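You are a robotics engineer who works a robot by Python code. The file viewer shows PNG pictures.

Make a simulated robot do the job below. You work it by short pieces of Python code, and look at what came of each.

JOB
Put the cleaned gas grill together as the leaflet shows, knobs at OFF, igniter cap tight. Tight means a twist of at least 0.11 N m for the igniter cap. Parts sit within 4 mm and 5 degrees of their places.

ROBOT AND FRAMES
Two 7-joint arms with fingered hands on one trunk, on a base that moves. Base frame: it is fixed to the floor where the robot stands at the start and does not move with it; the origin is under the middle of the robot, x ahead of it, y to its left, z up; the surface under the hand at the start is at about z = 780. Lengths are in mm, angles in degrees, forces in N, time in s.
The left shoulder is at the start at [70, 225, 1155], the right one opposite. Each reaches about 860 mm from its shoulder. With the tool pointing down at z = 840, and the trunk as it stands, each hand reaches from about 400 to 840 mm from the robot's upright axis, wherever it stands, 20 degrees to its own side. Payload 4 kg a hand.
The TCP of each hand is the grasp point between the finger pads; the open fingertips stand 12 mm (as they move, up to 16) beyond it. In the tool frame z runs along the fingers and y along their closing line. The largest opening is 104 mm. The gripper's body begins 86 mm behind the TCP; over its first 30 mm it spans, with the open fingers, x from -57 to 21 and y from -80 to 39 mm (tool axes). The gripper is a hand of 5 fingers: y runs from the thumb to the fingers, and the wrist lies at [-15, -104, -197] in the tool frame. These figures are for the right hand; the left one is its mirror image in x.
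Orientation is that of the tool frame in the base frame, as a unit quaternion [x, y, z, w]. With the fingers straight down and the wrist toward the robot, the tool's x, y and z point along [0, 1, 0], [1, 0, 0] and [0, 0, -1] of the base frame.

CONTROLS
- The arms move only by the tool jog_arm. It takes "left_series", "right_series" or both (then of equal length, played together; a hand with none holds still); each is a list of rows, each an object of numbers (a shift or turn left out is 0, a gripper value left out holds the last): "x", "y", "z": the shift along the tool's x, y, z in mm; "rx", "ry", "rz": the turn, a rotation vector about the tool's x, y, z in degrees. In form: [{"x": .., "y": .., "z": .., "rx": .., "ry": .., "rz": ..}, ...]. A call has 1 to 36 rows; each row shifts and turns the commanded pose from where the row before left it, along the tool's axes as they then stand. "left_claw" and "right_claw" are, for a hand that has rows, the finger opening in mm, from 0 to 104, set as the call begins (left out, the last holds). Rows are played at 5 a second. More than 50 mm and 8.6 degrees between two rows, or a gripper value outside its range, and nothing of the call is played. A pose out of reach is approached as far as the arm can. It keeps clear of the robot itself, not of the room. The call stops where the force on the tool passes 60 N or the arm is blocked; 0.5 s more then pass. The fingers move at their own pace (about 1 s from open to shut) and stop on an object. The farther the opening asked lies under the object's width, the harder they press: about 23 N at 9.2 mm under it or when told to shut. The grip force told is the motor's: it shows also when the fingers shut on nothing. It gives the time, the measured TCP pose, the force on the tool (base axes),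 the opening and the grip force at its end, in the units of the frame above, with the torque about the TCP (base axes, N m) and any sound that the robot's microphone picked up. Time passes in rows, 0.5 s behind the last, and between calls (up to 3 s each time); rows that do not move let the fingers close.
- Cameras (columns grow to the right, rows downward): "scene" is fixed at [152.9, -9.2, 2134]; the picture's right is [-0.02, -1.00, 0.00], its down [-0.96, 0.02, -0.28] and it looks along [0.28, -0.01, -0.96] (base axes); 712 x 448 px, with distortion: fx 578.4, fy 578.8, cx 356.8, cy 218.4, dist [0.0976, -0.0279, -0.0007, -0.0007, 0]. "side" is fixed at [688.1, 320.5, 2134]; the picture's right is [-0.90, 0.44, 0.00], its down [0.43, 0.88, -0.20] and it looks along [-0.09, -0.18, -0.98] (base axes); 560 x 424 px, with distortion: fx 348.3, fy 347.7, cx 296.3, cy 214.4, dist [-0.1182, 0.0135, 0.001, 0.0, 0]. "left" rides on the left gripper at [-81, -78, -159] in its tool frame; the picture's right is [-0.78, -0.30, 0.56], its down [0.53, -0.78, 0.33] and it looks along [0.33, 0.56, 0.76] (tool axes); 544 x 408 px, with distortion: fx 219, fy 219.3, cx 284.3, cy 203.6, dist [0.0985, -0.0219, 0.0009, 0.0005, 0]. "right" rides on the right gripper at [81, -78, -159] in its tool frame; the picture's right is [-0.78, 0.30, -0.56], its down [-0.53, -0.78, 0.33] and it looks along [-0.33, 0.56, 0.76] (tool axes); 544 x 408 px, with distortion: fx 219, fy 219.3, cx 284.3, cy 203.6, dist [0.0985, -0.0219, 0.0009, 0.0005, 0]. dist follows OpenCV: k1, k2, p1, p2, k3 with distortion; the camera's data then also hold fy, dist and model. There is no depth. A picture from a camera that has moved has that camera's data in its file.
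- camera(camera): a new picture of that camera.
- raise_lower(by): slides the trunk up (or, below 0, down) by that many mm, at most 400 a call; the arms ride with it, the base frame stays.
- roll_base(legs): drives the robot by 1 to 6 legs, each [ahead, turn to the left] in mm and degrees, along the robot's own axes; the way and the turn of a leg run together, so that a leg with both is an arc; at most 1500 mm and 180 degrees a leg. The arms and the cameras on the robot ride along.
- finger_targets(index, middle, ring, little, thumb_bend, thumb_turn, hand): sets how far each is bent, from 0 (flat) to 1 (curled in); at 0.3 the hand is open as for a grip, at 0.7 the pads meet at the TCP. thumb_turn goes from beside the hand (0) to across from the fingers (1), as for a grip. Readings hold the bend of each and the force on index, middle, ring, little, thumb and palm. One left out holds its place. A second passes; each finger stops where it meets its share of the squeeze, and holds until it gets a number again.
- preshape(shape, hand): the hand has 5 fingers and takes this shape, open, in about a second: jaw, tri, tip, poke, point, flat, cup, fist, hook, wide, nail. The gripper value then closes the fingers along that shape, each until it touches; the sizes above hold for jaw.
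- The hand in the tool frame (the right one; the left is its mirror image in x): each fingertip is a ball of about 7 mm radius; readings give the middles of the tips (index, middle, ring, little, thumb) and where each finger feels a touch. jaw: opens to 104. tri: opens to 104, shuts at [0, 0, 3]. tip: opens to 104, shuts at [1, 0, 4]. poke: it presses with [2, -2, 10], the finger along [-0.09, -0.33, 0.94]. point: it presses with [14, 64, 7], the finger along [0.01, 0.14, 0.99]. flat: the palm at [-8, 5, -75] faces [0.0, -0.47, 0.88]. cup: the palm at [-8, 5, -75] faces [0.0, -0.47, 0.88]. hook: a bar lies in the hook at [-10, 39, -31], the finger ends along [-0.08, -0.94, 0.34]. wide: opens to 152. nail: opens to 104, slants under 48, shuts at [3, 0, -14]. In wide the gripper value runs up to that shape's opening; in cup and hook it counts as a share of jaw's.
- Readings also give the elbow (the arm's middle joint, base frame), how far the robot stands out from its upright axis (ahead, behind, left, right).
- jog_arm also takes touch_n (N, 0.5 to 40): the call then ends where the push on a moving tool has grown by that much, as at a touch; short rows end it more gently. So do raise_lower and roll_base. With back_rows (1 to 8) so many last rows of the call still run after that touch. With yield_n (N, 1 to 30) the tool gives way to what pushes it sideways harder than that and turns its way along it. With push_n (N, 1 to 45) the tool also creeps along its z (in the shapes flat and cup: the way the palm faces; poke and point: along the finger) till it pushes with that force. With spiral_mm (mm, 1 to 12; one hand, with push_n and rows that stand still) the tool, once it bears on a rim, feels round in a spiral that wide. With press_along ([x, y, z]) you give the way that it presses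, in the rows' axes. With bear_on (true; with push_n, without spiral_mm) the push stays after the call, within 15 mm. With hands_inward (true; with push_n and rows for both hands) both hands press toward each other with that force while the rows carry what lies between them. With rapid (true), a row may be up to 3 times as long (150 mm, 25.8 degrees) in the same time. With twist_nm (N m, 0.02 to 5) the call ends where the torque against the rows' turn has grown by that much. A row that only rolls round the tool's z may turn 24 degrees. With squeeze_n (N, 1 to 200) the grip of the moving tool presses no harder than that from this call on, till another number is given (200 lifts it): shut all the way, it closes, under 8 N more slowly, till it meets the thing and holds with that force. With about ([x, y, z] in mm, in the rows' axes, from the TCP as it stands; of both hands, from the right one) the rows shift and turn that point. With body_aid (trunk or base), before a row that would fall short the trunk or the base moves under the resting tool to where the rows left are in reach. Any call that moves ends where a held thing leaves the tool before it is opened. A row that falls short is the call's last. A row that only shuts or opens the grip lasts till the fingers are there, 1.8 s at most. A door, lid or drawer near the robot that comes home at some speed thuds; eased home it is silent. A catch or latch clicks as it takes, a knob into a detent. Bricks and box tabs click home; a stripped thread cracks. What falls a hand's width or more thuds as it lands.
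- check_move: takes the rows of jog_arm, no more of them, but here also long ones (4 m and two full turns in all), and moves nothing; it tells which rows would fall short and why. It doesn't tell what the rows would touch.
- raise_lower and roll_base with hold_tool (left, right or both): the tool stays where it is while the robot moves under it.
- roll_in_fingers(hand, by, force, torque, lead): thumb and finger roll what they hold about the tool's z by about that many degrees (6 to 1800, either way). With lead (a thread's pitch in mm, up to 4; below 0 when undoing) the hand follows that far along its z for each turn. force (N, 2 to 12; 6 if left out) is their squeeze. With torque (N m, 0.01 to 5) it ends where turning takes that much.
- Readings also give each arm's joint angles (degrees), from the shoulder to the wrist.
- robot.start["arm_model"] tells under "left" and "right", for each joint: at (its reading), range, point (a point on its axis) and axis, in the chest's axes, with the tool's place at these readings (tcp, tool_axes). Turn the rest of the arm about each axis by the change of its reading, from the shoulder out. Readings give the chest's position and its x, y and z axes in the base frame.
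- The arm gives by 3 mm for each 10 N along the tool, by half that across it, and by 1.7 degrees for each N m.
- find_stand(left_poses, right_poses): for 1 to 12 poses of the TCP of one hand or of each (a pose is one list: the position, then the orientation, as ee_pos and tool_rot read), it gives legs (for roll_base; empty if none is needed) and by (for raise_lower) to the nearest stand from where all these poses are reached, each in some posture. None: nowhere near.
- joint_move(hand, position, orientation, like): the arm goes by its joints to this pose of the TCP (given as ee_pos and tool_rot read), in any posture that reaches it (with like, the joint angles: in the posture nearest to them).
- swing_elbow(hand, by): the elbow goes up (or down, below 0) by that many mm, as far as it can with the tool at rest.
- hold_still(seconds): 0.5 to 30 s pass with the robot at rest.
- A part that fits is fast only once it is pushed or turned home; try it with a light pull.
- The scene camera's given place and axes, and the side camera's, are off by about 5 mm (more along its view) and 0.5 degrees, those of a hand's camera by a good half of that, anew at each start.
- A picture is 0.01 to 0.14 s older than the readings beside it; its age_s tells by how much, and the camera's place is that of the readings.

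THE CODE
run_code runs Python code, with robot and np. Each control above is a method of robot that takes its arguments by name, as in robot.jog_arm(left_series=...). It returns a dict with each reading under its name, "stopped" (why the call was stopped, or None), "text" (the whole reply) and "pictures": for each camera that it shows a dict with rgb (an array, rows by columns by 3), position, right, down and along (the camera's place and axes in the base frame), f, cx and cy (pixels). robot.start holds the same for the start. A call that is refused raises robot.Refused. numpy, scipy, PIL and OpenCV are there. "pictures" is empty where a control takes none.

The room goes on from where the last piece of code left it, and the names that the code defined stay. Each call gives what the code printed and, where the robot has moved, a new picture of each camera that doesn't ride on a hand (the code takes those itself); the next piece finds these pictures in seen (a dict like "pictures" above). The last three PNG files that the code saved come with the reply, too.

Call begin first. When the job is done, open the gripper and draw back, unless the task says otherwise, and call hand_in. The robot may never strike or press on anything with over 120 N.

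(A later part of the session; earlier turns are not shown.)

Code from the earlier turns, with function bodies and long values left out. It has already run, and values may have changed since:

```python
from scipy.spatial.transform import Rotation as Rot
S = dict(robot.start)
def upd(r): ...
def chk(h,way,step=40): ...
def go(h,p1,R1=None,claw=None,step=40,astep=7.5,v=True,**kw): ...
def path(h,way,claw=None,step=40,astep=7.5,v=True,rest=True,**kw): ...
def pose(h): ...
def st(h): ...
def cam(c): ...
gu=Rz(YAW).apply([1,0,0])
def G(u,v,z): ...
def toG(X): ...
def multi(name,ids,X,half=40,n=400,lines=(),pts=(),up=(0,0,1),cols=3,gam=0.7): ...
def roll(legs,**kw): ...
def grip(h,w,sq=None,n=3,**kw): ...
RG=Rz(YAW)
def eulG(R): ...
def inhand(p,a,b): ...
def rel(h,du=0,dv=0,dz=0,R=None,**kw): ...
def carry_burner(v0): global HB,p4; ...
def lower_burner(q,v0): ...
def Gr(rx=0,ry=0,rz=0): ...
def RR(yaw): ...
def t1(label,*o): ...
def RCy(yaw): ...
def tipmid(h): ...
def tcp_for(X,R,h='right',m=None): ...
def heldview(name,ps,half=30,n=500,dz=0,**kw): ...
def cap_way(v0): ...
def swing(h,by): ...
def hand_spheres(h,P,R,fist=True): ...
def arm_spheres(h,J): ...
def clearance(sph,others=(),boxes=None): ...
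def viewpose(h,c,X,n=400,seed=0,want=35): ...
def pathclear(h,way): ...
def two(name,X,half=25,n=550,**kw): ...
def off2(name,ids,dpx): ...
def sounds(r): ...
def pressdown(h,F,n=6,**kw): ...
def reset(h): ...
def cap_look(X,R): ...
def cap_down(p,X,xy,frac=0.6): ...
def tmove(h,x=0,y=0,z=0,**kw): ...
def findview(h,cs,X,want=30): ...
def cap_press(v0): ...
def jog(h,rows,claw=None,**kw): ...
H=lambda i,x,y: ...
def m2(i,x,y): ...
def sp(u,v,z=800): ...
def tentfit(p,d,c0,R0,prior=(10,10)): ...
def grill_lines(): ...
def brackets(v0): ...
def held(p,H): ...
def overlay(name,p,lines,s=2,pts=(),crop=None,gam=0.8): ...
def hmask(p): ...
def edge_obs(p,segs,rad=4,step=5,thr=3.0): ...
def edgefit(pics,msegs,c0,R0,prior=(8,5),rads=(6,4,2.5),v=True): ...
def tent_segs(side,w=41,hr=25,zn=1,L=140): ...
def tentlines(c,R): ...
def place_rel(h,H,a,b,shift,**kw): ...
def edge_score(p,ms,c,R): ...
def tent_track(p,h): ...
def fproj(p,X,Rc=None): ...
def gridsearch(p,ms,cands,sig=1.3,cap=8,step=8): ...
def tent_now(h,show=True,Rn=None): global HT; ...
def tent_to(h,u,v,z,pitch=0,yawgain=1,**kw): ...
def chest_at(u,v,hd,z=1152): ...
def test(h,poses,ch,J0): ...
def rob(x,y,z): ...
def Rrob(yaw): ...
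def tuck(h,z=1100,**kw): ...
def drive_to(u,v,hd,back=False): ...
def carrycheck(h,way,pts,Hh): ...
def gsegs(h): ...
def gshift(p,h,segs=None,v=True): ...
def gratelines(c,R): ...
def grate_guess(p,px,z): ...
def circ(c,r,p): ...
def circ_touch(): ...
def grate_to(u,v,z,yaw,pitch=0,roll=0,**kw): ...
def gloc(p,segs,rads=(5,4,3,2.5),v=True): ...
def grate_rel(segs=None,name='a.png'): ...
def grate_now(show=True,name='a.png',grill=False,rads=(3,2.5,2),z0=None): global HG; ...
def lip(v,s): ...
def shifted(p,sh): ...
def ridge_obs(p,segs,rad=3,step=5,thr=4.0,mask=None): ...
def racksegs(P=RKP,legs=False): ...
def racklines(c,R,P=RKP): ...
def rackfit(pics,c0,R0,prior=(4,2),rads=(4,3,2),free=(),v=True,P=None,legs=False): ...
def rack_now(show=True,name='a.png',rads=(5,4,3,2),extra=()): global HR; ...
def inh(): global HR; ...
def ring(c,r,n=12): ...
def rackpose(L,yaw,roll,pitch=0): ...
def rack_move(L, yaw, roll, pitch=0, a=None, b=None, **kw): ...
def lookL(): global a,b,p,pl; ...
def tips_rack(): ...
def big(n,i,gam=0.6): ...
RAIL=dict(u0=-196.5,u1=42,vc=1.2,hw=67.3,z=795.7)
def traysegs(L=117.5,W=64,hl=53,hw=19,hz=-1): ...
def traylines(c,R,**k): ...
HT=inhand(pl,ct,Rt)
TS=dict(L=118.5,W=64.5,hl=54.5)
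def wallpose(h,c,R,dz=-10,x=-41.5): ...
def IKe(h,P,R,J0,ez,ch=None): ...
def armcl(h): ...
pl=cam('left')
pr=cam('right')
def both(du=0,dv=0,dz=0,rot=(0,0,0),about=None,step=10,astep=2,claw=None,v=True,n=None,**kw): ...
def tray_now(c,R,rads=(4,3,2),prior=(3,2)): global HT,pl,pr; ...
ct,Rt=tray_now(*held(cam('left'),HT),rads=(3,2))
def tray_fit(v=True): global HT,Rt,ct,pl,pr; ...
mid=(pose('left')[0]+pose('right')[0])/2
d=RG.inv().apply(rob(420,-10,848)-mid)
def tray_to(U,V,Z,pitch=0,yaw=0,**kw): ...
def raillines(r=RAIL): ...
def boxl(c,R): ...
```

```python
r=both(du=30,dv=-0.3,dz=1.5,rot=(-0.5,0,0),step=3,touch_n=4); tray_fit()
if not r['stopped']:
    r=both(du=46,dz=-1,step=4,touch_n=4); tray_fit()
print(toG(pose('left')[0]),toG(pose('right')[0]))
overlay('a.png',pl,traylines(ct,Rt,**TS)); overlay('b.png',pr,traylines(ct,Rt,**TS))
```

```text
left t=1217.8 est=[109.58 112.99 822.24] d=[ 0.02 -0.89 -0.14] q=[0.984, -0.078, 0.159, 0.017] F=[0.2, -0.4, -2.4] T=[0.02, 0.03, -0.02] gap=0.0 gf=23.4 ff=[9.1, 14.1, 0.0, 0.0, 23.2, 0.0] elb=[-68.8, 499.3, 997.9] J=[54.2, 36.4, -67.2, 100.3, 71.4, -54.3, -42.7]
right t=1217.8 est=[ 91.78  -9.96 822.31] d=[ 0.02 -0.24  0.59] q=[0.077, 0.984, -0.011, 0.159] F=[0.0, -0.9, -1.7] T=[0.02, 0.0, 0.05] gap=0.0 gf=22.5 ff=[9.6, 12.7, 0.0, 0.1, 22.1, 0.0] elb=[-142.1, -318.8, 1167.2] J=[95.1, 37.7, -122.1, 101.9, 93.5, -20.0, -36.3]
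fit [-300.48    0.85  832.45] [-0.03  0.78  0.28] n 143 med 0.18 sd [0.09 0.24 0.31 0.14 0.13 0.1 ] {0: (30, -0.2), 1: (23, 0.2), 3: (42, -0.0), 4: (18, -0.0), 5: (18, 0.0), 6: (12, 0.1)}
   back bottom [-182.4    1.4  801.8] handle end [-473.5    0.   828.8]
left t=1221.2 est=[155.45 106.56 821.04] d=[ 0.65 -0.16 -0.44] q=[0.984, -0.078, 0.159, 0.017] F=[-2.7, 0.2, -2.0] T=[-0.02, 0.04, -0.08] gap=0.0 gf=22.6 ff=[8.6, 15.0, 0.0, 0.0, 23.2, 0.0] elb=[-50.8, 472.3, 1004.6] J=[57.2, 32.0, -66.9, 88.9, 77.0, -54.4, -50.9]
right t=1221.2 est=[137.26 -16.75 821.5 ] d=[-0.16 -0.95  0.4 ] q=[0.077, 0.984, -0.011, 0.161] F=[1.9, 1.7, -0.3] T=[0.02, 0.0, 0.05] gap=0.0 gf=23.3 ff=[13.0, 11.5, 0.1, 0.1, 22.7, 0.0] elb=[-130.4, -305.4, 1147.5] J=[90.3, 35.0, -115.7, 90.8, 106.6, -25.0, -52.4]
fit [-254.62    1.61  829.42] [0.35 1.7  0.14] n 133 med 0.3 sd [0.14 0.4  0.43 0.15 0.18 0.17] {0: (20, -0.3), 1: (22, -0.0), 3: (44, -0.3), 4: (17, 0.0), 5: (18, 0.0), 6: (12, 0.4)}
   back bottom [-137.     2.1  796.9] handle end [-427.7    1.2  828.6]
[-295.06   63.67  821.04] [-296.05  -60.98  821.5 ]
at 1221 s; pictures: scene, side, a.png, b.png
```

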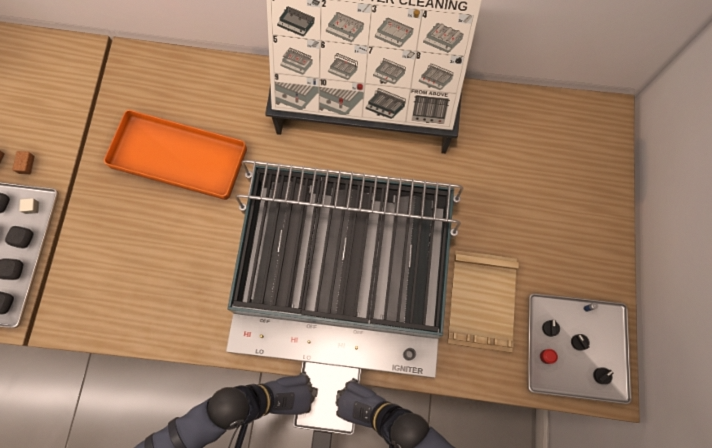

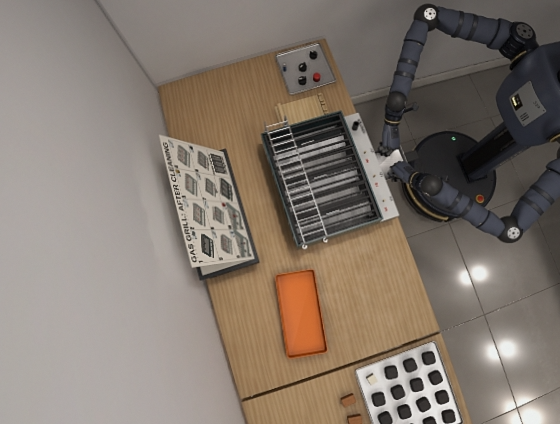

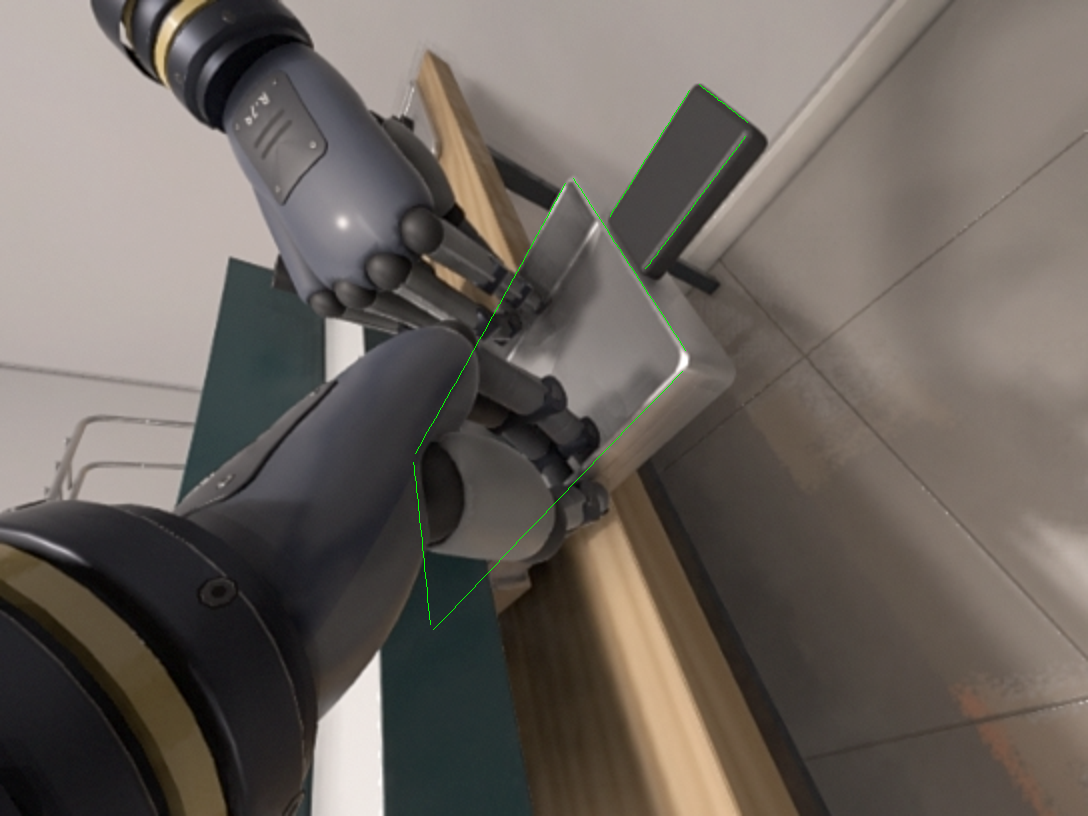

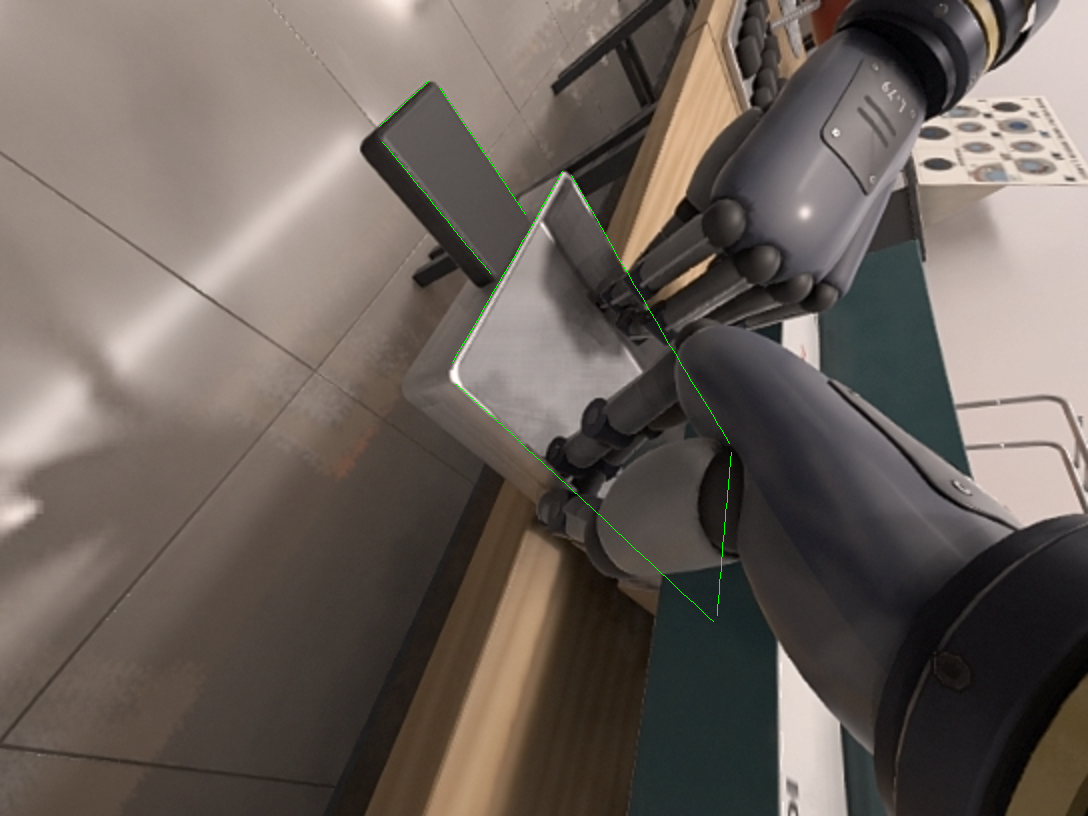

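```python
both(dz=-5,step=1.5); tray_fit()
grip('right',20,200,3); st('left')
rel('right',-12,0,32,step=6,touch_n=4)
def tray_fitL(h='left'):
    global ct,Rt,HT
    p_=cam(h); ct,Rt=edgefit([p_],traysegs(**TS),ct,Rt,prior=(2,1.5),rads=(4,3,2)); print('   back bottom',toG(ct+Rt.apply([118.5,0,-29])).round(1),'handle end',toG(ct+Rt.apply([-173,0,-6])).round(1)); return p_
tray_fitL()
Ph=ct+Rt.apply([-150,0,-7])+[0,0,3.3]; Rh=pose('right')[1]
w=[(pose('right')[0]-gu*100,Rh),(Ph+[0,0,30]-gu*6,Rh)]
print(chk('right',w+[(Ph,Rh)])[:120])
path('right',w,step=15,claw=58,touch_n=4); pl=tray_fitL(); pr=cam('right')
overlay('a.png',pl,traylines(ct,Rt,**TS)); overlay('b.png',pr,traylines(ct,Rt,**TS)); st('left')
```

```text
left t=1222.9 est=[155.72 106.57 815.7 ] d=[ 0.78  0.03 -1.  ] q=[0.984, -0.078, 0.16, 0.016] F=[-1.2, 1.6, -1.8] T=[0.01, 0.01, -0.1] gap=0.0 gf=23.3 ff=[7.9, 15.5, 0.1, 0.0, 23.6, 0.0] elb=[-52.9, 471.8, 999.9] J=[56.7, 31.8, -67.0, 88.3, 76.9, -53.9, -51.5]
right t=1222.9 est=[137.4  -16.35 816.32] d=[ 0.4   1.15 -0.52] q=[0.077, 0.984, -0.013, 0.162] F=[2.3, -0.6, 0.4] T=[0.07, -0.07, 0.02] gap=0.0 gf=22.9 ff=[12.2, 11.7, 0.0, 0.0, 23.3, 0.0] elb=[-130.5, -305.3, 1145.0] J=[89.5, 34.7, -115.6, 90.2, 106.3, -24.6, -52.6]
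fit [-254.64    2.59  824.34] [0.61 0.33 0.59] n 133 med 0.33 sd [0.1  0.32 0.41 0.14 0.2  0.15] {0: (24, 0.0), 1: (19, 0.1), 3: (46, -0.2), 4: (17, -0.3), 5: (15, 0.3), 6: (12, 0.3)}
   back bottom [-136.3    4.1  794.7] handle end [-427.7    0.9  819.3]
right t=1225.3 est=[137.25 -16.24 816.04] d=[-0.55  0.44 -1.04] q=[0.077, 0.984, -0.012, 0.16] F=[-0.2, 0.1, 0.0] T=[-0.02, 0.01, -0.03] gap=20.5 gf=0.0 ff=[0.0, 0.0, 0.1, 0.0, 0.1, 0.0] elb=[-130.5, -305.3, 1145.0] J=[89.4, 34.7, -115.7, 90.2, 106.2, -24.6, -52.5]
   tips [[7.2, 17.0, 3.9], [-8.0, 17.0, 4.3], [-24.5, -7.7, -55.1], [-35.8, -8.3, -61.2], [-0.1, -18.1, 2.9]]
left t=1225.3 est=[155.72 106.57 815.7 ] d=[ 1.08 -0.17 -0.8 ] q=[0.984, -0.078, 0.16, 0.017] F=[-1.3, -0.6, -1.8] T=[0.02, -0.01, -0.04] gap=0.0 gf=22.7 ff=[7.8, 16.2, 0.0, 0.0, 23.6, 0.0] elb=[-52.9, 471.8, 999.9] J=[56.8, 31.7, -67.0, 88.3, 76.8, -53.9, -51.5]
right t=1227.6 est=[125.35 -14.61 848.15] d=[-0.05 -0.09  0.35] q=[0.077, 0.984, -0.012, 0.16] F=[-1.0, -0.1, -0.2] T=[-0.02, -0.02, -0.04] gap=20.5 gf=0.0 ff=[0.1, 0.0, 0.1, 0.1, 0.1, 0.0] elb=[-137.9, -314.2, 1167.9] J=[94.3, 36.9, -116.1, 95.8, 103.8, -26.3, -46.9]
fit [-255.01    5.06  831.12] [ 3.93 -4.56  1.89] n 73 med 0.53 sd [0.2  1.47 1.67 0.44 0.54 0.36] {0: (7, 0.2), 1: (19, -0.2), 3: (23, -0.1), 4: (9, -0.4), 5: (9, 0.9), 6: (6, 0.2)}
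   back bottom [-134.7   11.   811.7] handle end [-426.9   -0.2  811.4]
every row is in reach
right fingertips at the last pose, as now bent (base frame): [[35.0, 77.0, 810.0], [50.0, 75.0, 81
right t=1235.0 est=[ 32.87  59.71 846.81] d=[-0.17 -0.41  1.89] q=[0.077, 0.984, -0.012, 0.16] F=[-0.5, -0.9, 0.6] T=[-0.02, 0.0, 0.04] gap=57.7 gf=0.1 ff=[0.0, 0.0, 0.0, 0.0, 0.0, 0.0] elb=[-125.7, -302.7, 1166.0] J=[92.5, 34.4, -116.1, 115.2, 59.4, -28.8, 2.0]
fit [-256.25    7.74  832.33] [ 4.56 -4.54  2.33] n 68 med 0.55 sd [0.2  0.8  0.55 0.25 0.22 0.26] {0: (7, -0.0), 1: (18, 0.1), 2: (1, -0.2), 3: (23, -0.1), 4: (9, 0.1), 5: (6, -1.4), 6: (4, 0.8)}
   back bottom [-136.    14.9  812.9] handle end [-428.1    1.2  812.7]
left t=1235.0 est=[155.72 106.57 815.7 ] d=[ 0.78 -0.37 -1.4 ] q=[0.984, -0.078, 0.16, 0.017] F=[0.7, -0.9, -1.2] T=[-0.01, -0.07, -0.04] gap=0.0 gf=23.0 ff=[9.2, 15.5, 0.1, 0.1, 24.1, 0.1] elb=[-51.1, 472.6, 1004.9] J=[56.2, 31.6, -67.2, 87.9, 76.6, -53.3, -51.9]
at 1235 s; pictures: scene, side, a.png, b.png
```

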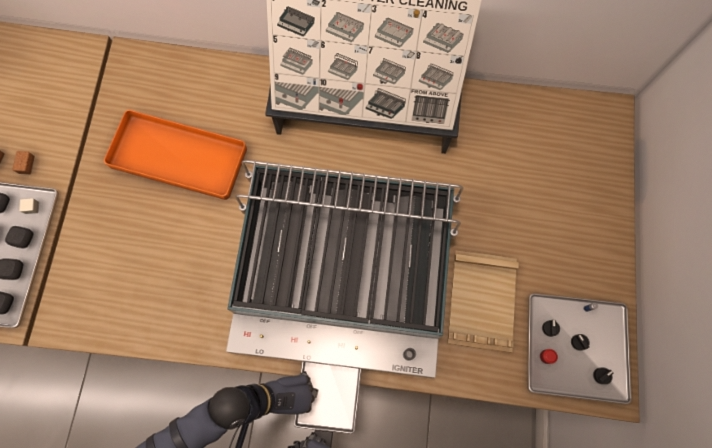

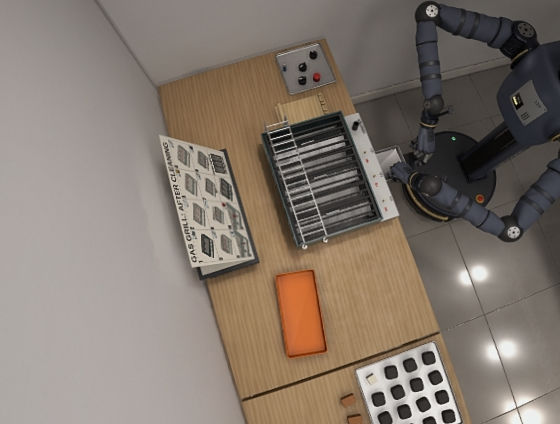

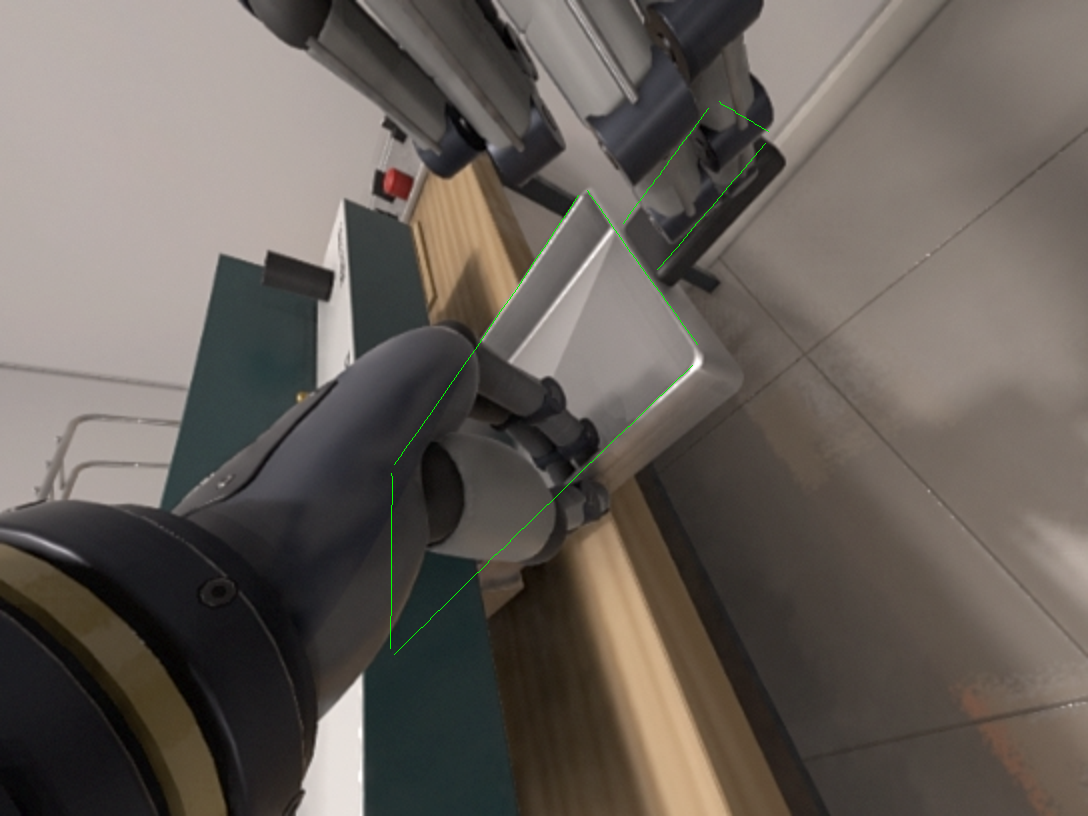

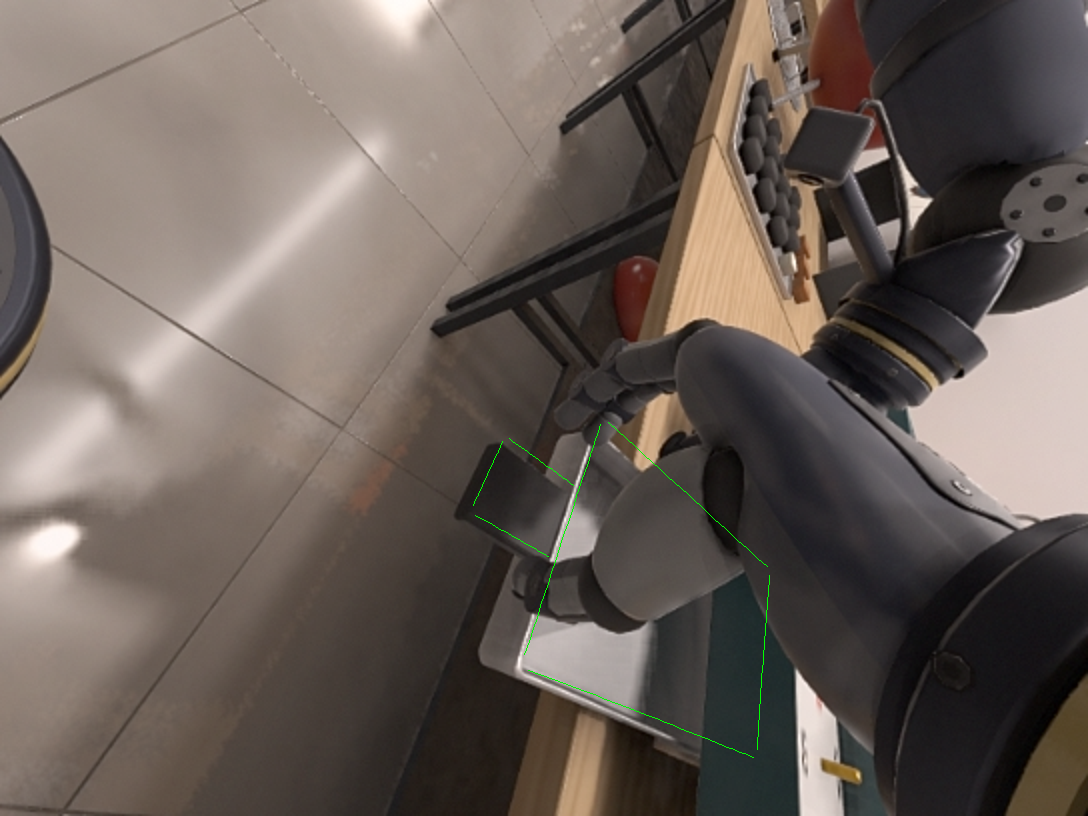

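```python
cands=[]
for dz in (0,-3,-6):
  for dv in (0,-3):
    Rq=RG*Rot.from_euler('xyz',[4.5,-4.5,0.5],degrees=True); cq=G(-255.5,3+dv,830+dz)
    a_,b_=edgefit([pl,pr],traysegs(**TS),cq,Rq,prior=(3,1.5),rads=(3,2,1.5)); cands.append((a_,b_))
ct,Rt=cands[2]
print(toG(ct+Rt.apply([-150,0,-6])))
overlay('a.png',pl,traylines(ct,Rt,**TS),s=4,crop=(250,30,420,250)); overlay('b.png',pr,traylines(ct,Rt,**TS),s=4,crop=(200,180,400,400))
```

```text
fit [-256.08    3.12  829.95] [ 4.04 -4.55  0.84] n 106 med 0.17 sd [0.18 0.16 0.47 0.17 0.26 0.14] {0: (7, -0.0), 1: (48, 0.0), 2: (2, -0.2), 3: (24, 0.1), 4: (9, -0.2), 5: (10, -0.7), 6: (6, -1.2)}
fit [-255.05    0.92  825.81] [ 3.12 -3.41  1.01] n 116 med 0.36 sd [0.2  0.17 0.81 0.18 0.43 0.11] {0: (8, 0.2), 1: (53, 0.1), 2: (1, -0.7), 3: (26, 0.2), 4: (10, -0.5), 5: (11, -0.4), 6: (7, -0.9)}
fit [-255.51    3.11  829.37] [ 3.1  -4.98  0.74] n 107 med 0.24 sd [0.18 0.15 0.42 0.19 0.22 0.12] {0: (7, -0.0), 1: (49, 0.1), 2: (2, -0.6), 3: (25, 0.2), 4: (10, -0.0), 5: (10, -0.4), 6: (4, -1.0)}
fit [-255.22    0.76  827.67] [ 3.23 -4.51  0.83] n 108 med 0.23 sd [0.16 0.16 0.39 0.17 0.21 0.1 ] {0: (7, 0.2), 1: (50, 0.0), 2: (2, -0.9), 3: (24, -0.0), 4: (10, -0.2), 5: (10, -0.3), 6: (5, -0.2)}
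fit [-255.3     3.23  828.14] [ 4.16 -4.79  0.74] n 107 med 0.22 sd [0.16 0.14 0.53 0.19 0.28 0.1 ] {0: (7, 0.1), 1: (51, 0.1), 2: (2, -1.1), 3: (26, 0.0), 4: (9, -0.2), 5: (9, -0.3), 6: (3, -0.3)}
fit [-254.93    0.77  826.5 ] [ 4.35 -4.58  0.72] n 113 med 0.21 sd [0.14 0.15 0.44 0.17 0.22 0.09] {0: (7, -0.1), 1: (53, 0.0), 2: (2, -1.1), 3: (27, -0.0), 4: (11, 0.6), 5: (11, -0.2), 6: (2, 0.3)}
[-404.42    1.5   810.37]
at 1235 s; pictures: a.png, b.png
```

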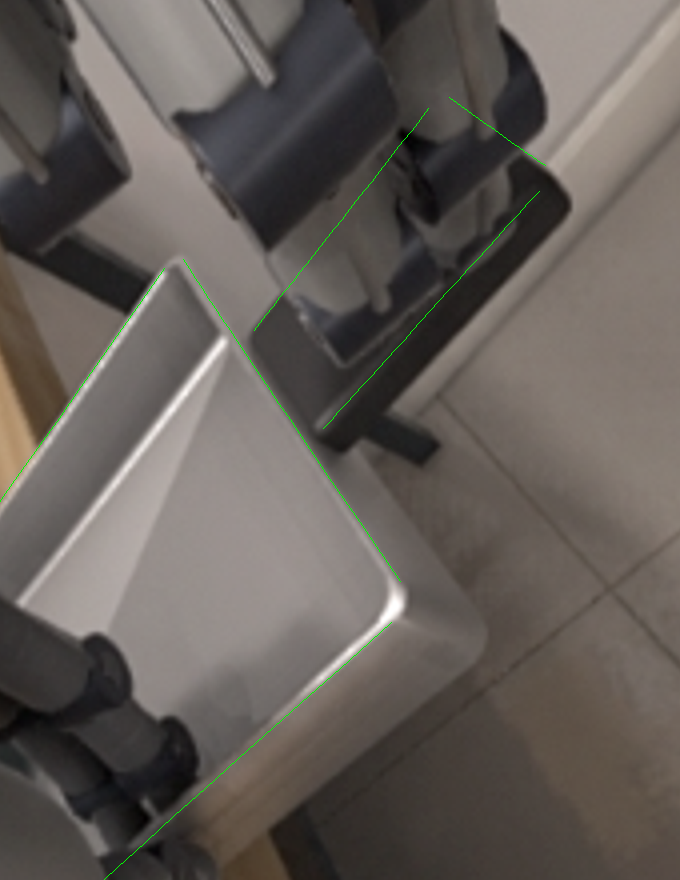

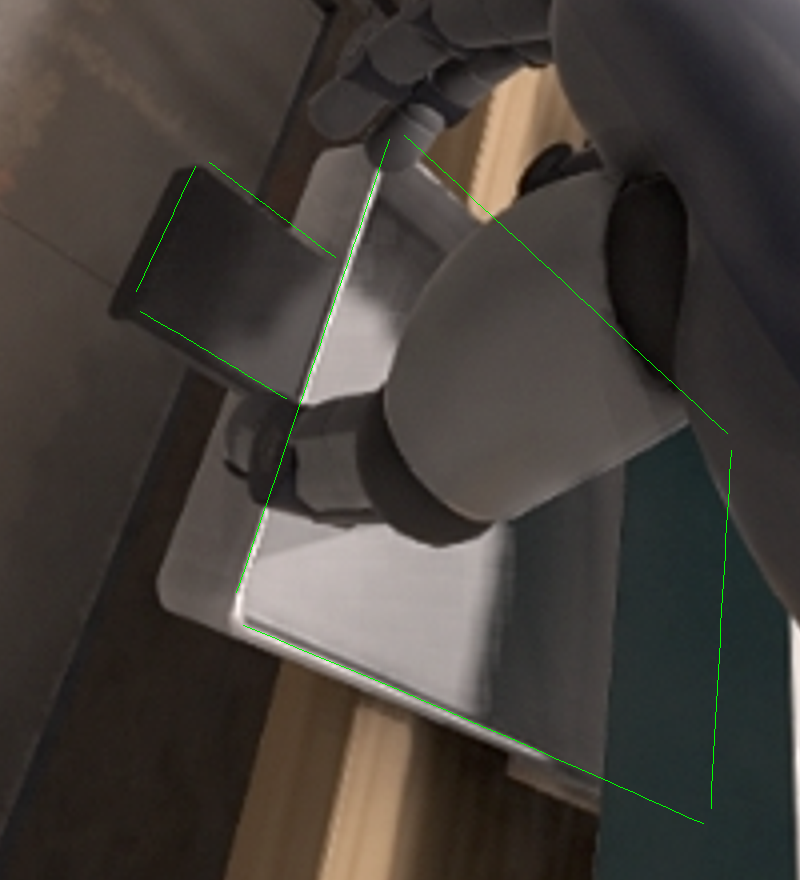

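```python
r=go('right',G(-405,0.5,811.5),Rh,step=4,touch_n=4); grip('right',0,200,5); print(S['right_touch']); st('left')
rel('right',0,0,9,step=1.5); upd(robot.hold_still(seconds=1)); st('right'); st('left'); print(S['right_touch'],S['right_mean force'],S['left_mean force'])
pl=cam('left'); pr=cam('right')
ct,Rt=edgefit([pl,pr],traysegs(**TS),G(-255,1.5,825.5),RG*Rot.from_euler('xyz',[1,-0.5,0.5],degrees=True),prior=(3,1.5),rads=(4,3,2,1.5))
overlay('a.png',pl,traylines(ct,Rt,**TS)); overlay('b.png',pr,traylines(ct,Rt,**TS))
```

```text
right t=1237.6 est=[ 37.93  59.25 811.06] d=[ 0.17  0.15 -0.86] q=[0.077, 0.984, -0.012, 0.159] F=[0.1, 0.2, 0.0] T=[0.0, -0.04, -0.02] gap=57.7 gf=0.1 ff=[0.0, 0.1, 0.1, 0.0, 0.0, 0.0] elb=[-125.6, -298.0, 1137.5] J=[87.1, 33.3, -116.3, 111.2, 54.9, -27.0, 2.1]
right t=1240.6 est=[ 37.93  59.25 811.06] d=[-0.03  0.15 -0.86] q=[0.077, 0.984, -0.012, 0.159] F=[-0.6, 0.3, -0.5] T=[0.05, 0.0, 0.01] gap=31.2 gf=22.8 ff=[10.1, 11.3, 0.1, 0.0, 22.0, 0.0] elb=[-125.6, -298.0, 1137.5] J=[87.2, 33.3, -116.3, 111.2, 55.0, -26.9, 2.0]
   tips [[8.5, 23.4, 4.7], [-9.5, 22.4, 3.8], [-25.0, -5.0, -65.1], [-36.7, -5.5, -70.7], [0.6, -25.9, 3.2]]
[[8.3, 19.1, 3.9], [-9.3, 19.5, 4.6], None, None, [-0.6, -21.1, 3.2]]
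left t=1240.6 est=[155.72 106.57 815.7 ] d=[ 0.78  0.03 -1.3 ] q=[0.984, -0.078, 0.16, 0.017] F=[-0.6, 0.4, -2.7] T=[-0.01, -0.05, -0.07] gap=0.0 gf=23.2 ff=[7.6, 15.4, 0.0, 0.0, 23.6, 0.0] elb=[-51.1, 472.6, 1004.9] J=[56.2, 31.6, -67.2, 87.8, 76.6, -53.3, -52.0]
right t=1242.6 est=[ 38.03  59.04 819.82] d=[ 0.27 -0.54 -0.62] q=[0.077, 0.984, -0.013, 0.159] F=[-1.4, -0.3, -1.3] T=[-0.1, 0.03, 0.05] gap=30.9 gf=22.7 ff=[10.5, 11.0, 0.0, 0.1, 21.9, 0.0] elb=[-126.0, -298.1, 1152.1] J=[89.8, 32.9, -117.9, 111.9, 56.1, -26.3, 2.9]
right t=1243.6 est=[ 38.03  59.04 819.82] d=[ 0.27 -0.54 -0.62] q=[0.077, 0.984, -0.013, 0.159] F=[-0.7, -1.2, -1.7] T=[-0.11, 0.07, 0.03] gap=30.9 gf=22.8 ff=[10.3, 11.0, 0.0, 0.0, 22.0, 0.0] elb=[-126.0, -298.1, 1152.1] J=[89.8, 32.9, -117.9, 111.9, 56.1, -26.4, 2.9]
left t=1243.6 est=[155.72 106.57 815.7 ] d=[ 0.78 -0.17 -0.8 ] q=[0.984, -0.078, 0.159, 0.017] F=[1.1, 1.1, 0.5] T=[-0.02, 0.02, -0.05] gap=0.0 gf=23.3 ff=[8.6, 14.9, 0.1, 0.0, 23.8, 0.0] elb=[-51.1, 472.6, 1004.9] J=[56.2, 31.6, -67.1, 87.8, 76.7, -53.3, -52.0]
[[7.8, 19.4, 4.0], [-9.4, 20.2, 4.0], None, None, [0.2, -21.3, 3.1]] [-1.19, -0.26, -1.37] [1.0, 0.38, -0.1]
fit [-254.63    1.99  826.9 ] [ 0.67 -0.97  0.42] n 102 med 0.11 sd [0.15 0.13 0.35 0.19 0.18 0.1 ] {0: (5, -0.3), 1: (52, 0.0), 2: (3, 0.1), 3: (26, 0.0), 4: (8, 0.1), 5: (4, 0.1), 6: (4, -0.3)}
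at 1244 s; pictures: scene, side, a.png, b.png
```

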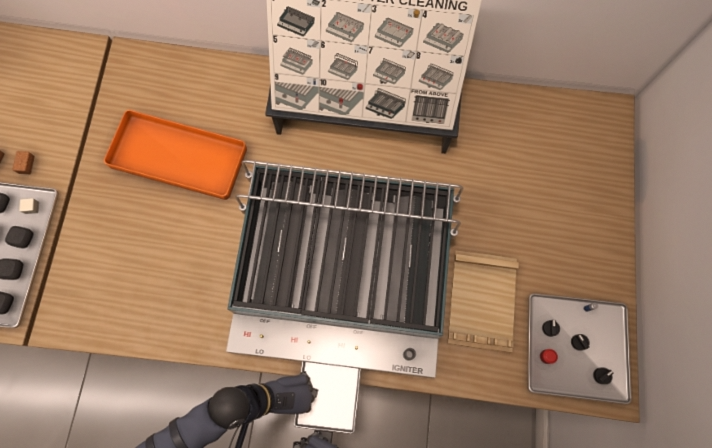

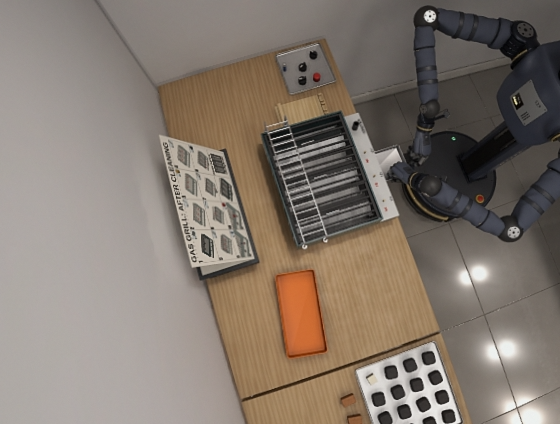

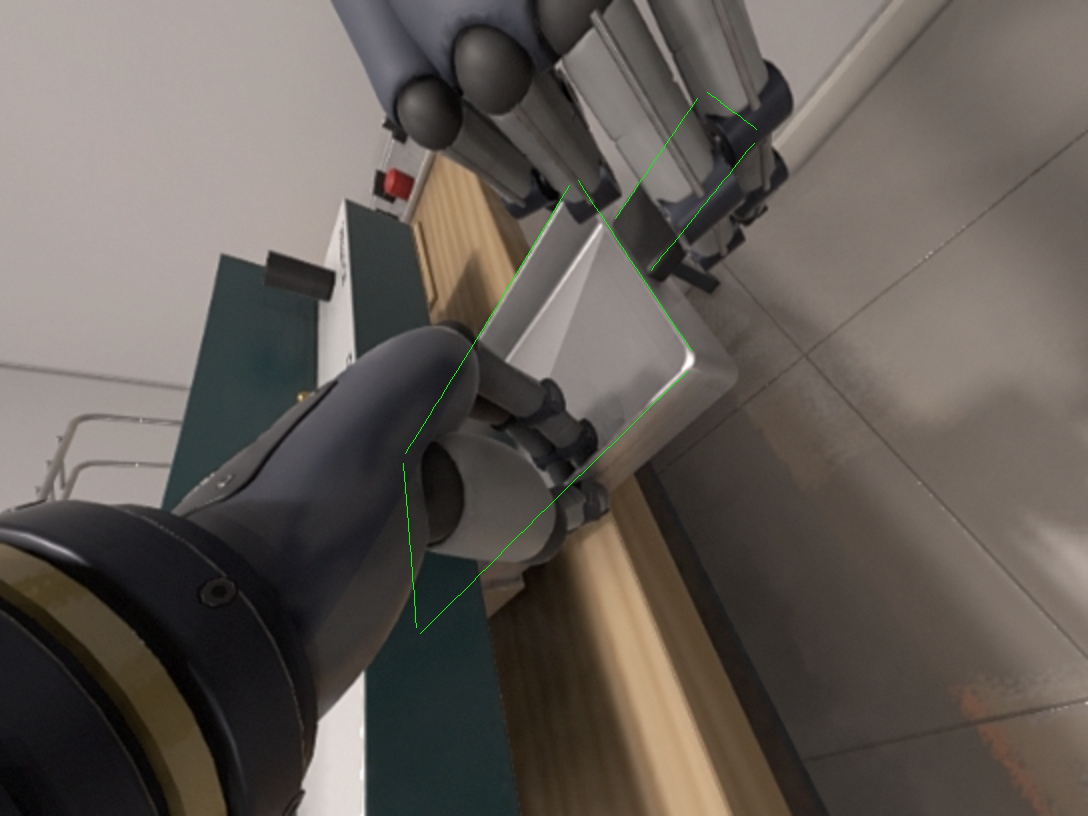

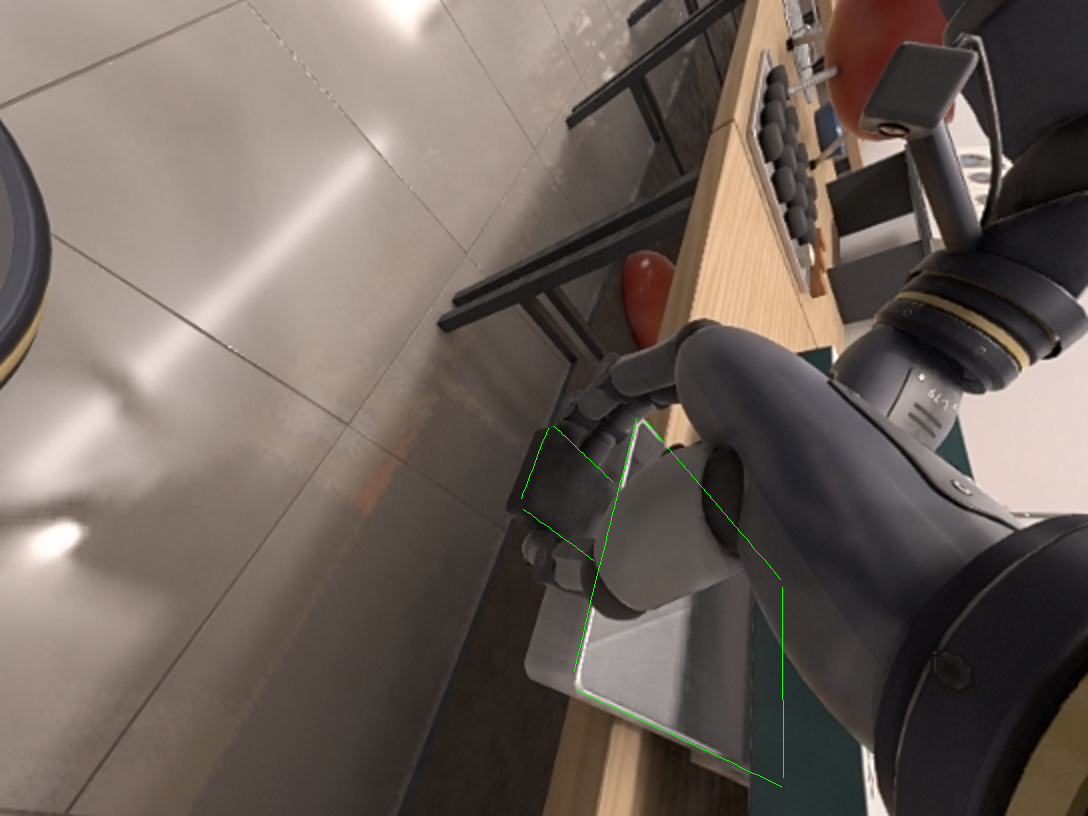

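```python
grip('left',20,200,3); st('right')
rel('left',-4,3,32,step=5,touch_n=4); rel('left',-10,130,10,step=20); st('right')
rel('right',0,0,1,step=1,v=False)
r=rel('right',108,0,0,step=4,touch_n=7); print(sounds(r)); print(S['right_touch'])
pl=cam('left'); pr=cam('right'); big('a.png',pl['id']); big('b.png',pr['id'])
```

```text
left t=1246.0 est=[155.72 106.57 815.7 ] d=[ 0.58 -0.17 -0.7 ] q=[0.984, -0.077, 0.159, 0.017] F=[0.4, -0.6, -0.4] T=[-0.02, 0.02, 0.01] gap=19.7 gf=0.0 ff=[0.1, 0.0, 0.1, 0.0, 0.0, 0.0] elb=[-51.1, 472.6, 1004.9] J=[56.2, 31.6, -67.2, 87.9, 76.6, -53.3, -51.8]
   tips [[-8.0, 17.5, 4.6], [7.8, 17.3, 4.8], [25.5, -6.6, -54.7], [36.1, -9.0, -61.6], [0.2, -18.0, 2.6]]
right t=1246.0 est=[ 38.03  59.04 819.82] d=[ 0.47 -0.54 -0.52] q=[0.077, 0.984, -0.014, 0.159] F=[-0.3, 0.2, -0.4] T=[-0.13, 0.07, -0.01] gap=30.9 gf=23.1 ff=[11.5, 11.8, 0.0, 0.0, 23.1, 0.0] elb=[-124.4, -295.9, 1151.8] J=[89.8, 32.9, -117.8, 111.9, 56.0, -26.5, 3.1]
left t=1248.3 est=[152.44 110.39 847.48] d=[ 0.76  0.81 -0.58] q=[0.984, -0.077, 0.159, 0.017] F=[-0.3, -0.7, 0.7] T=[0.03, -0.01, -0.02] gap=19.7 gf=0.1 ff=[0.1, 0.0, 0.1, 0.0, 0.0, 0.0] elb=[-52.3, 479.8, 1020.7] J=[58.5, 33.2, -65.9, 91.4, 77.4, -56.4, -49.1]
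left t=1250.6 est=[160.71 240.25 856.99] d=[ 0.39 -0.45 -0.79] q=[0.984, -0.076, 0.16, 0.016] F=[0.8, 0.4, 0.2] T=[0.03, -0.01, 0.02] gap=19.7 gf=0.0 ff=[0.0, 0.0, 0.0, 0.0, 0.0, 0.0] elb=[-98.3, 562.6, 1035.8] J=[53.9, 49.5, -58.8, 94.6, 90.5, -58.8, -64.6]
right t=1250.6 est=[ 38.03  59.04 819.82] d=[ 0.47 -0.44 -0.62] q=[0.077, 0.984, -0.014, 0.159] F=[0.6, 0.1, -1.0] T=[-0.12, 0.08, -0.03] gap=30.8 gf=22.8 ff=[11.1, 11.2, 0.0, 0.1, 22.6, 0.0] elb=[-124.4, -295.9, 1151.8] J=[89.8, 32.9, -117.9, 111.9, 56.1, -26.4, 3.0]
right t=1258.1 est=[144.98  44.54 820.59] d=[ 0.42  0.56 -0.49] q=[0.076, 0.984, -0.012, 0.161] F=[-1.8, 0.9, 2.1] T=[-0.11, 0.04, -0.05] gap=31.5 gf=22.9 ff=[10.9, 12.0, 0.0, 0.0, 22.7, 0.0] elb=[-100.8, -260.3, 1147.4] J=[90.0, 25.5, -116.9, 87.5, 99.3, -22.6, -40.3]
[]
[[8.0, 18.8, 3.7], [-8.3, 19.3, 3.5], None, None, [-0.9, -21.3, 2.7]]
at 1258 s; pictures: scene, side, a.png, b.png
```

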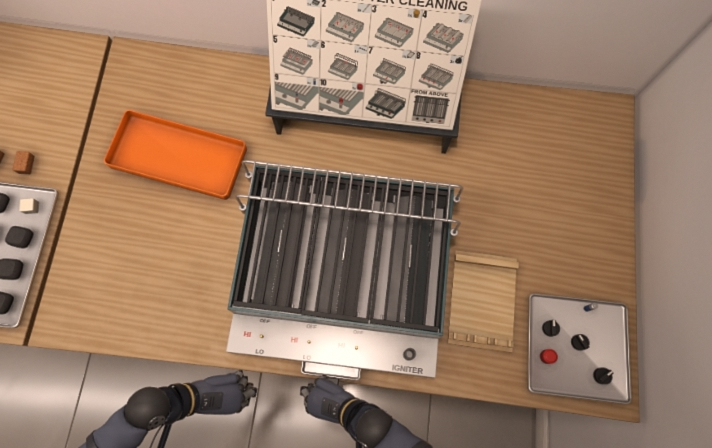

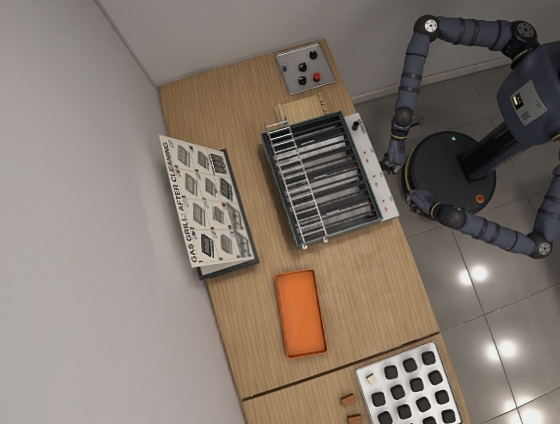

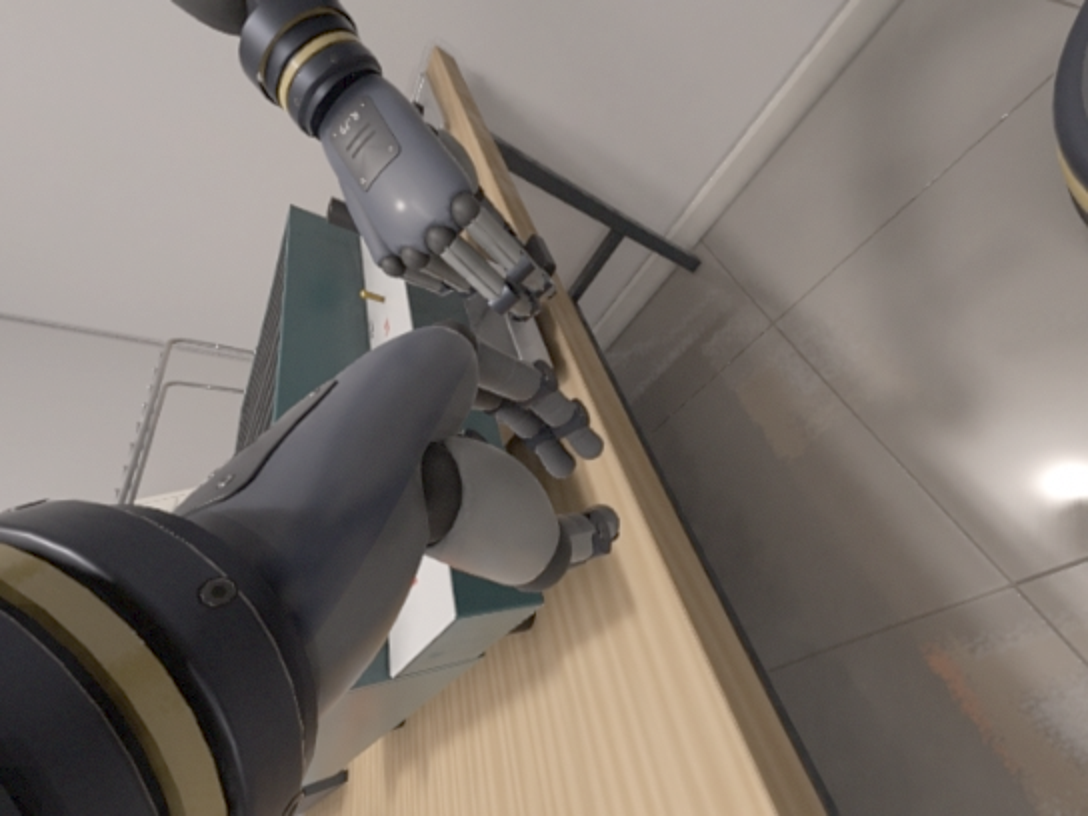

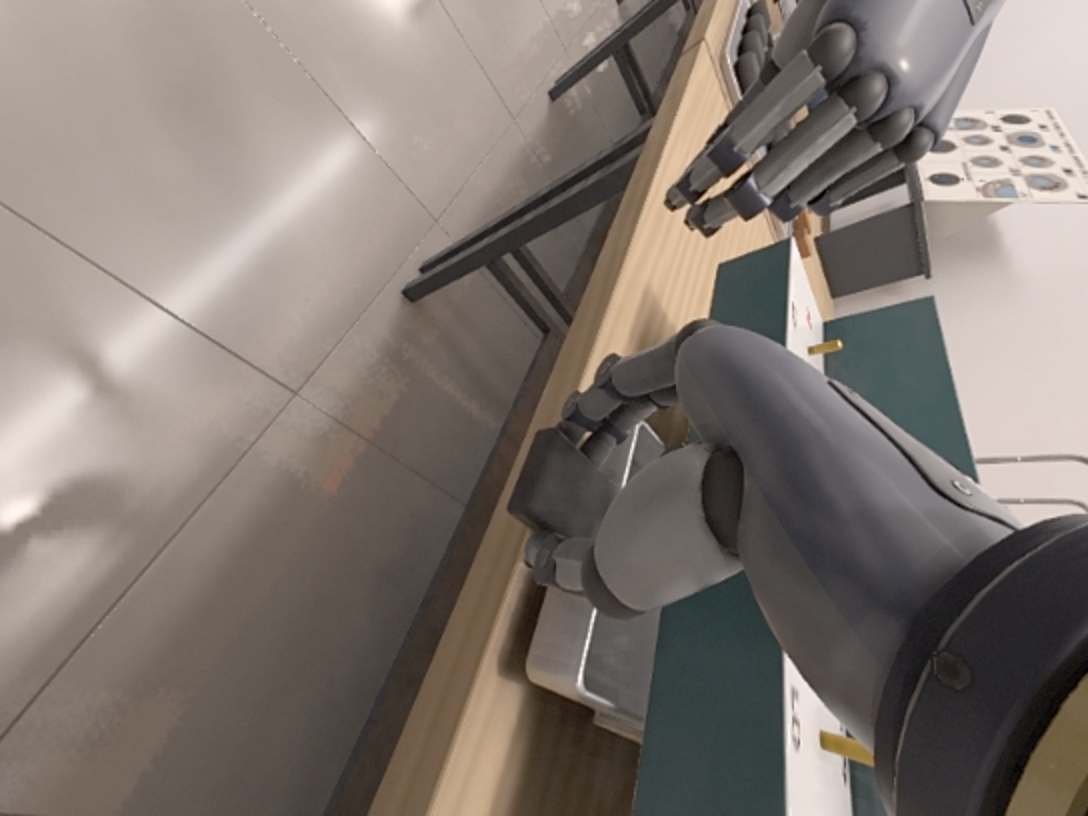

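```python
grip('right',58,200,3); rel('right',-60,0,15,step=10,touch_n=4)
upd(robot.preshape(shape='poke',hand='right')); print(S['right_fingertips'],S['right_finger_gap'])
Rp=RG*Rot.from_euler('y',-62,degrees=True)*RG.inv()*RR(90)
tipc=np.array(S['right_fingertips'][0]); 
def tip_at(u,v,z): return G(u,v,z)-Rp.apply(tipc)
w=[(tip_at(-350,1.5,819),Rp),(tip_at(-255,1.5,819),Rp)]; print(chk('right',w)[:100]); test('right',w,None,S['right_joint angles'])
print([round(clearance(hand_spheres('right',*q))) for q in w])
go('right',*w[0],step=10,astep=5); armcl('right'); pr=cam('right'); pl=cam('left')
cg=G(-146.6,1.5,824.7); overlay('a.png',pr,traylines(cg,RG,**TS)); overlay('b.png',pl,traylines(cg,RG,**TS))
```

```text
right t=1260.4 est=[145.2   45.13 820.17] d=[ 0.6   1.67 -1.17] q=[0.076, 0.984, -0.012, 0.158] F=[-0.3, -0.5, -0.2] T=[0.03, 0.01, 0.03] gap=58.6 gf=0.1 ff=[0.1, 0.0, 0.0, 0.0, 0.0, 0.0] elb=[-97.5, -260.5, 1149.2] J=[89.6, 25.4, -116.4, 87.0, 100.1, -23.2, -41.1]
   tips [[9.1, 35.9, 3.2], [-9.2, 35.9, 4.1], [-24.4, -6.4, -56.2], [-36.2, -7.4, -62.0], [-0.4, -36.8, 3.3]]
right t=1263.8 est=[ 86.36  53.44 835.03] d=[ 1.34  0.06 -0.33] q=[0.076, 0.984, -0.012, 0.158] F=[-0.1, -0.7, 0.1] T=[-0.01, 0.01, -0.04] gap=58.6 gf=0.1 ff=[0.0, 0.0, 0.0, 0.0, 0.0, 0.1] elb=[-112.0, -276.1, 1178.7] J=[95.9, 28.6, -121.9, 102.7, 77.5, -20.4, -13.4]
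[[1.9, 5.2, 4.4], [-9.0, -2.7, -41.1], [-25.0, -6.4, -50.5], [-37.6, -7.4, -56.8], [12.6, 1.2, -36.5]] 0.1
every row is in reach
right fingertips at the last pose, as now bent (base frame): [[186.0, 40.0, 81
    [-353.   -4.  823.] err 0.0 [ 54.  39. -93. 115. -16. -39.   8.] elb [-588. -403.  999.]
    [-258.   -4.  823.] err 0.0 [ 53.  33. -82.  97.  -0. -26.  -8.] elb [-573. -375.  989.]
[87, 8]
right t=1268.2 est=[ 88.99  47.62 822.19] d=[ 0.31 -0.32 -0.79] q=[0.058, 0.855, -0.036, 0.513] F=[0.0, 0.4, -0.2] T=[0.0, 0.01, -0.01] gap=0.1 gf=0.0 ff=[0.0, 0.0, 0.0, 0.1, 0.0, 0.0] elb=[-184.8, -315.9, 1013.3] J=[58.4, 38.9, -99.0, 115.1, -17.8, -40.5, 13.6]
right arm clearance 213 elbow [-574. -402. 1013.]
at 1268 s; pictures: scene, side, a.png, b.png
```

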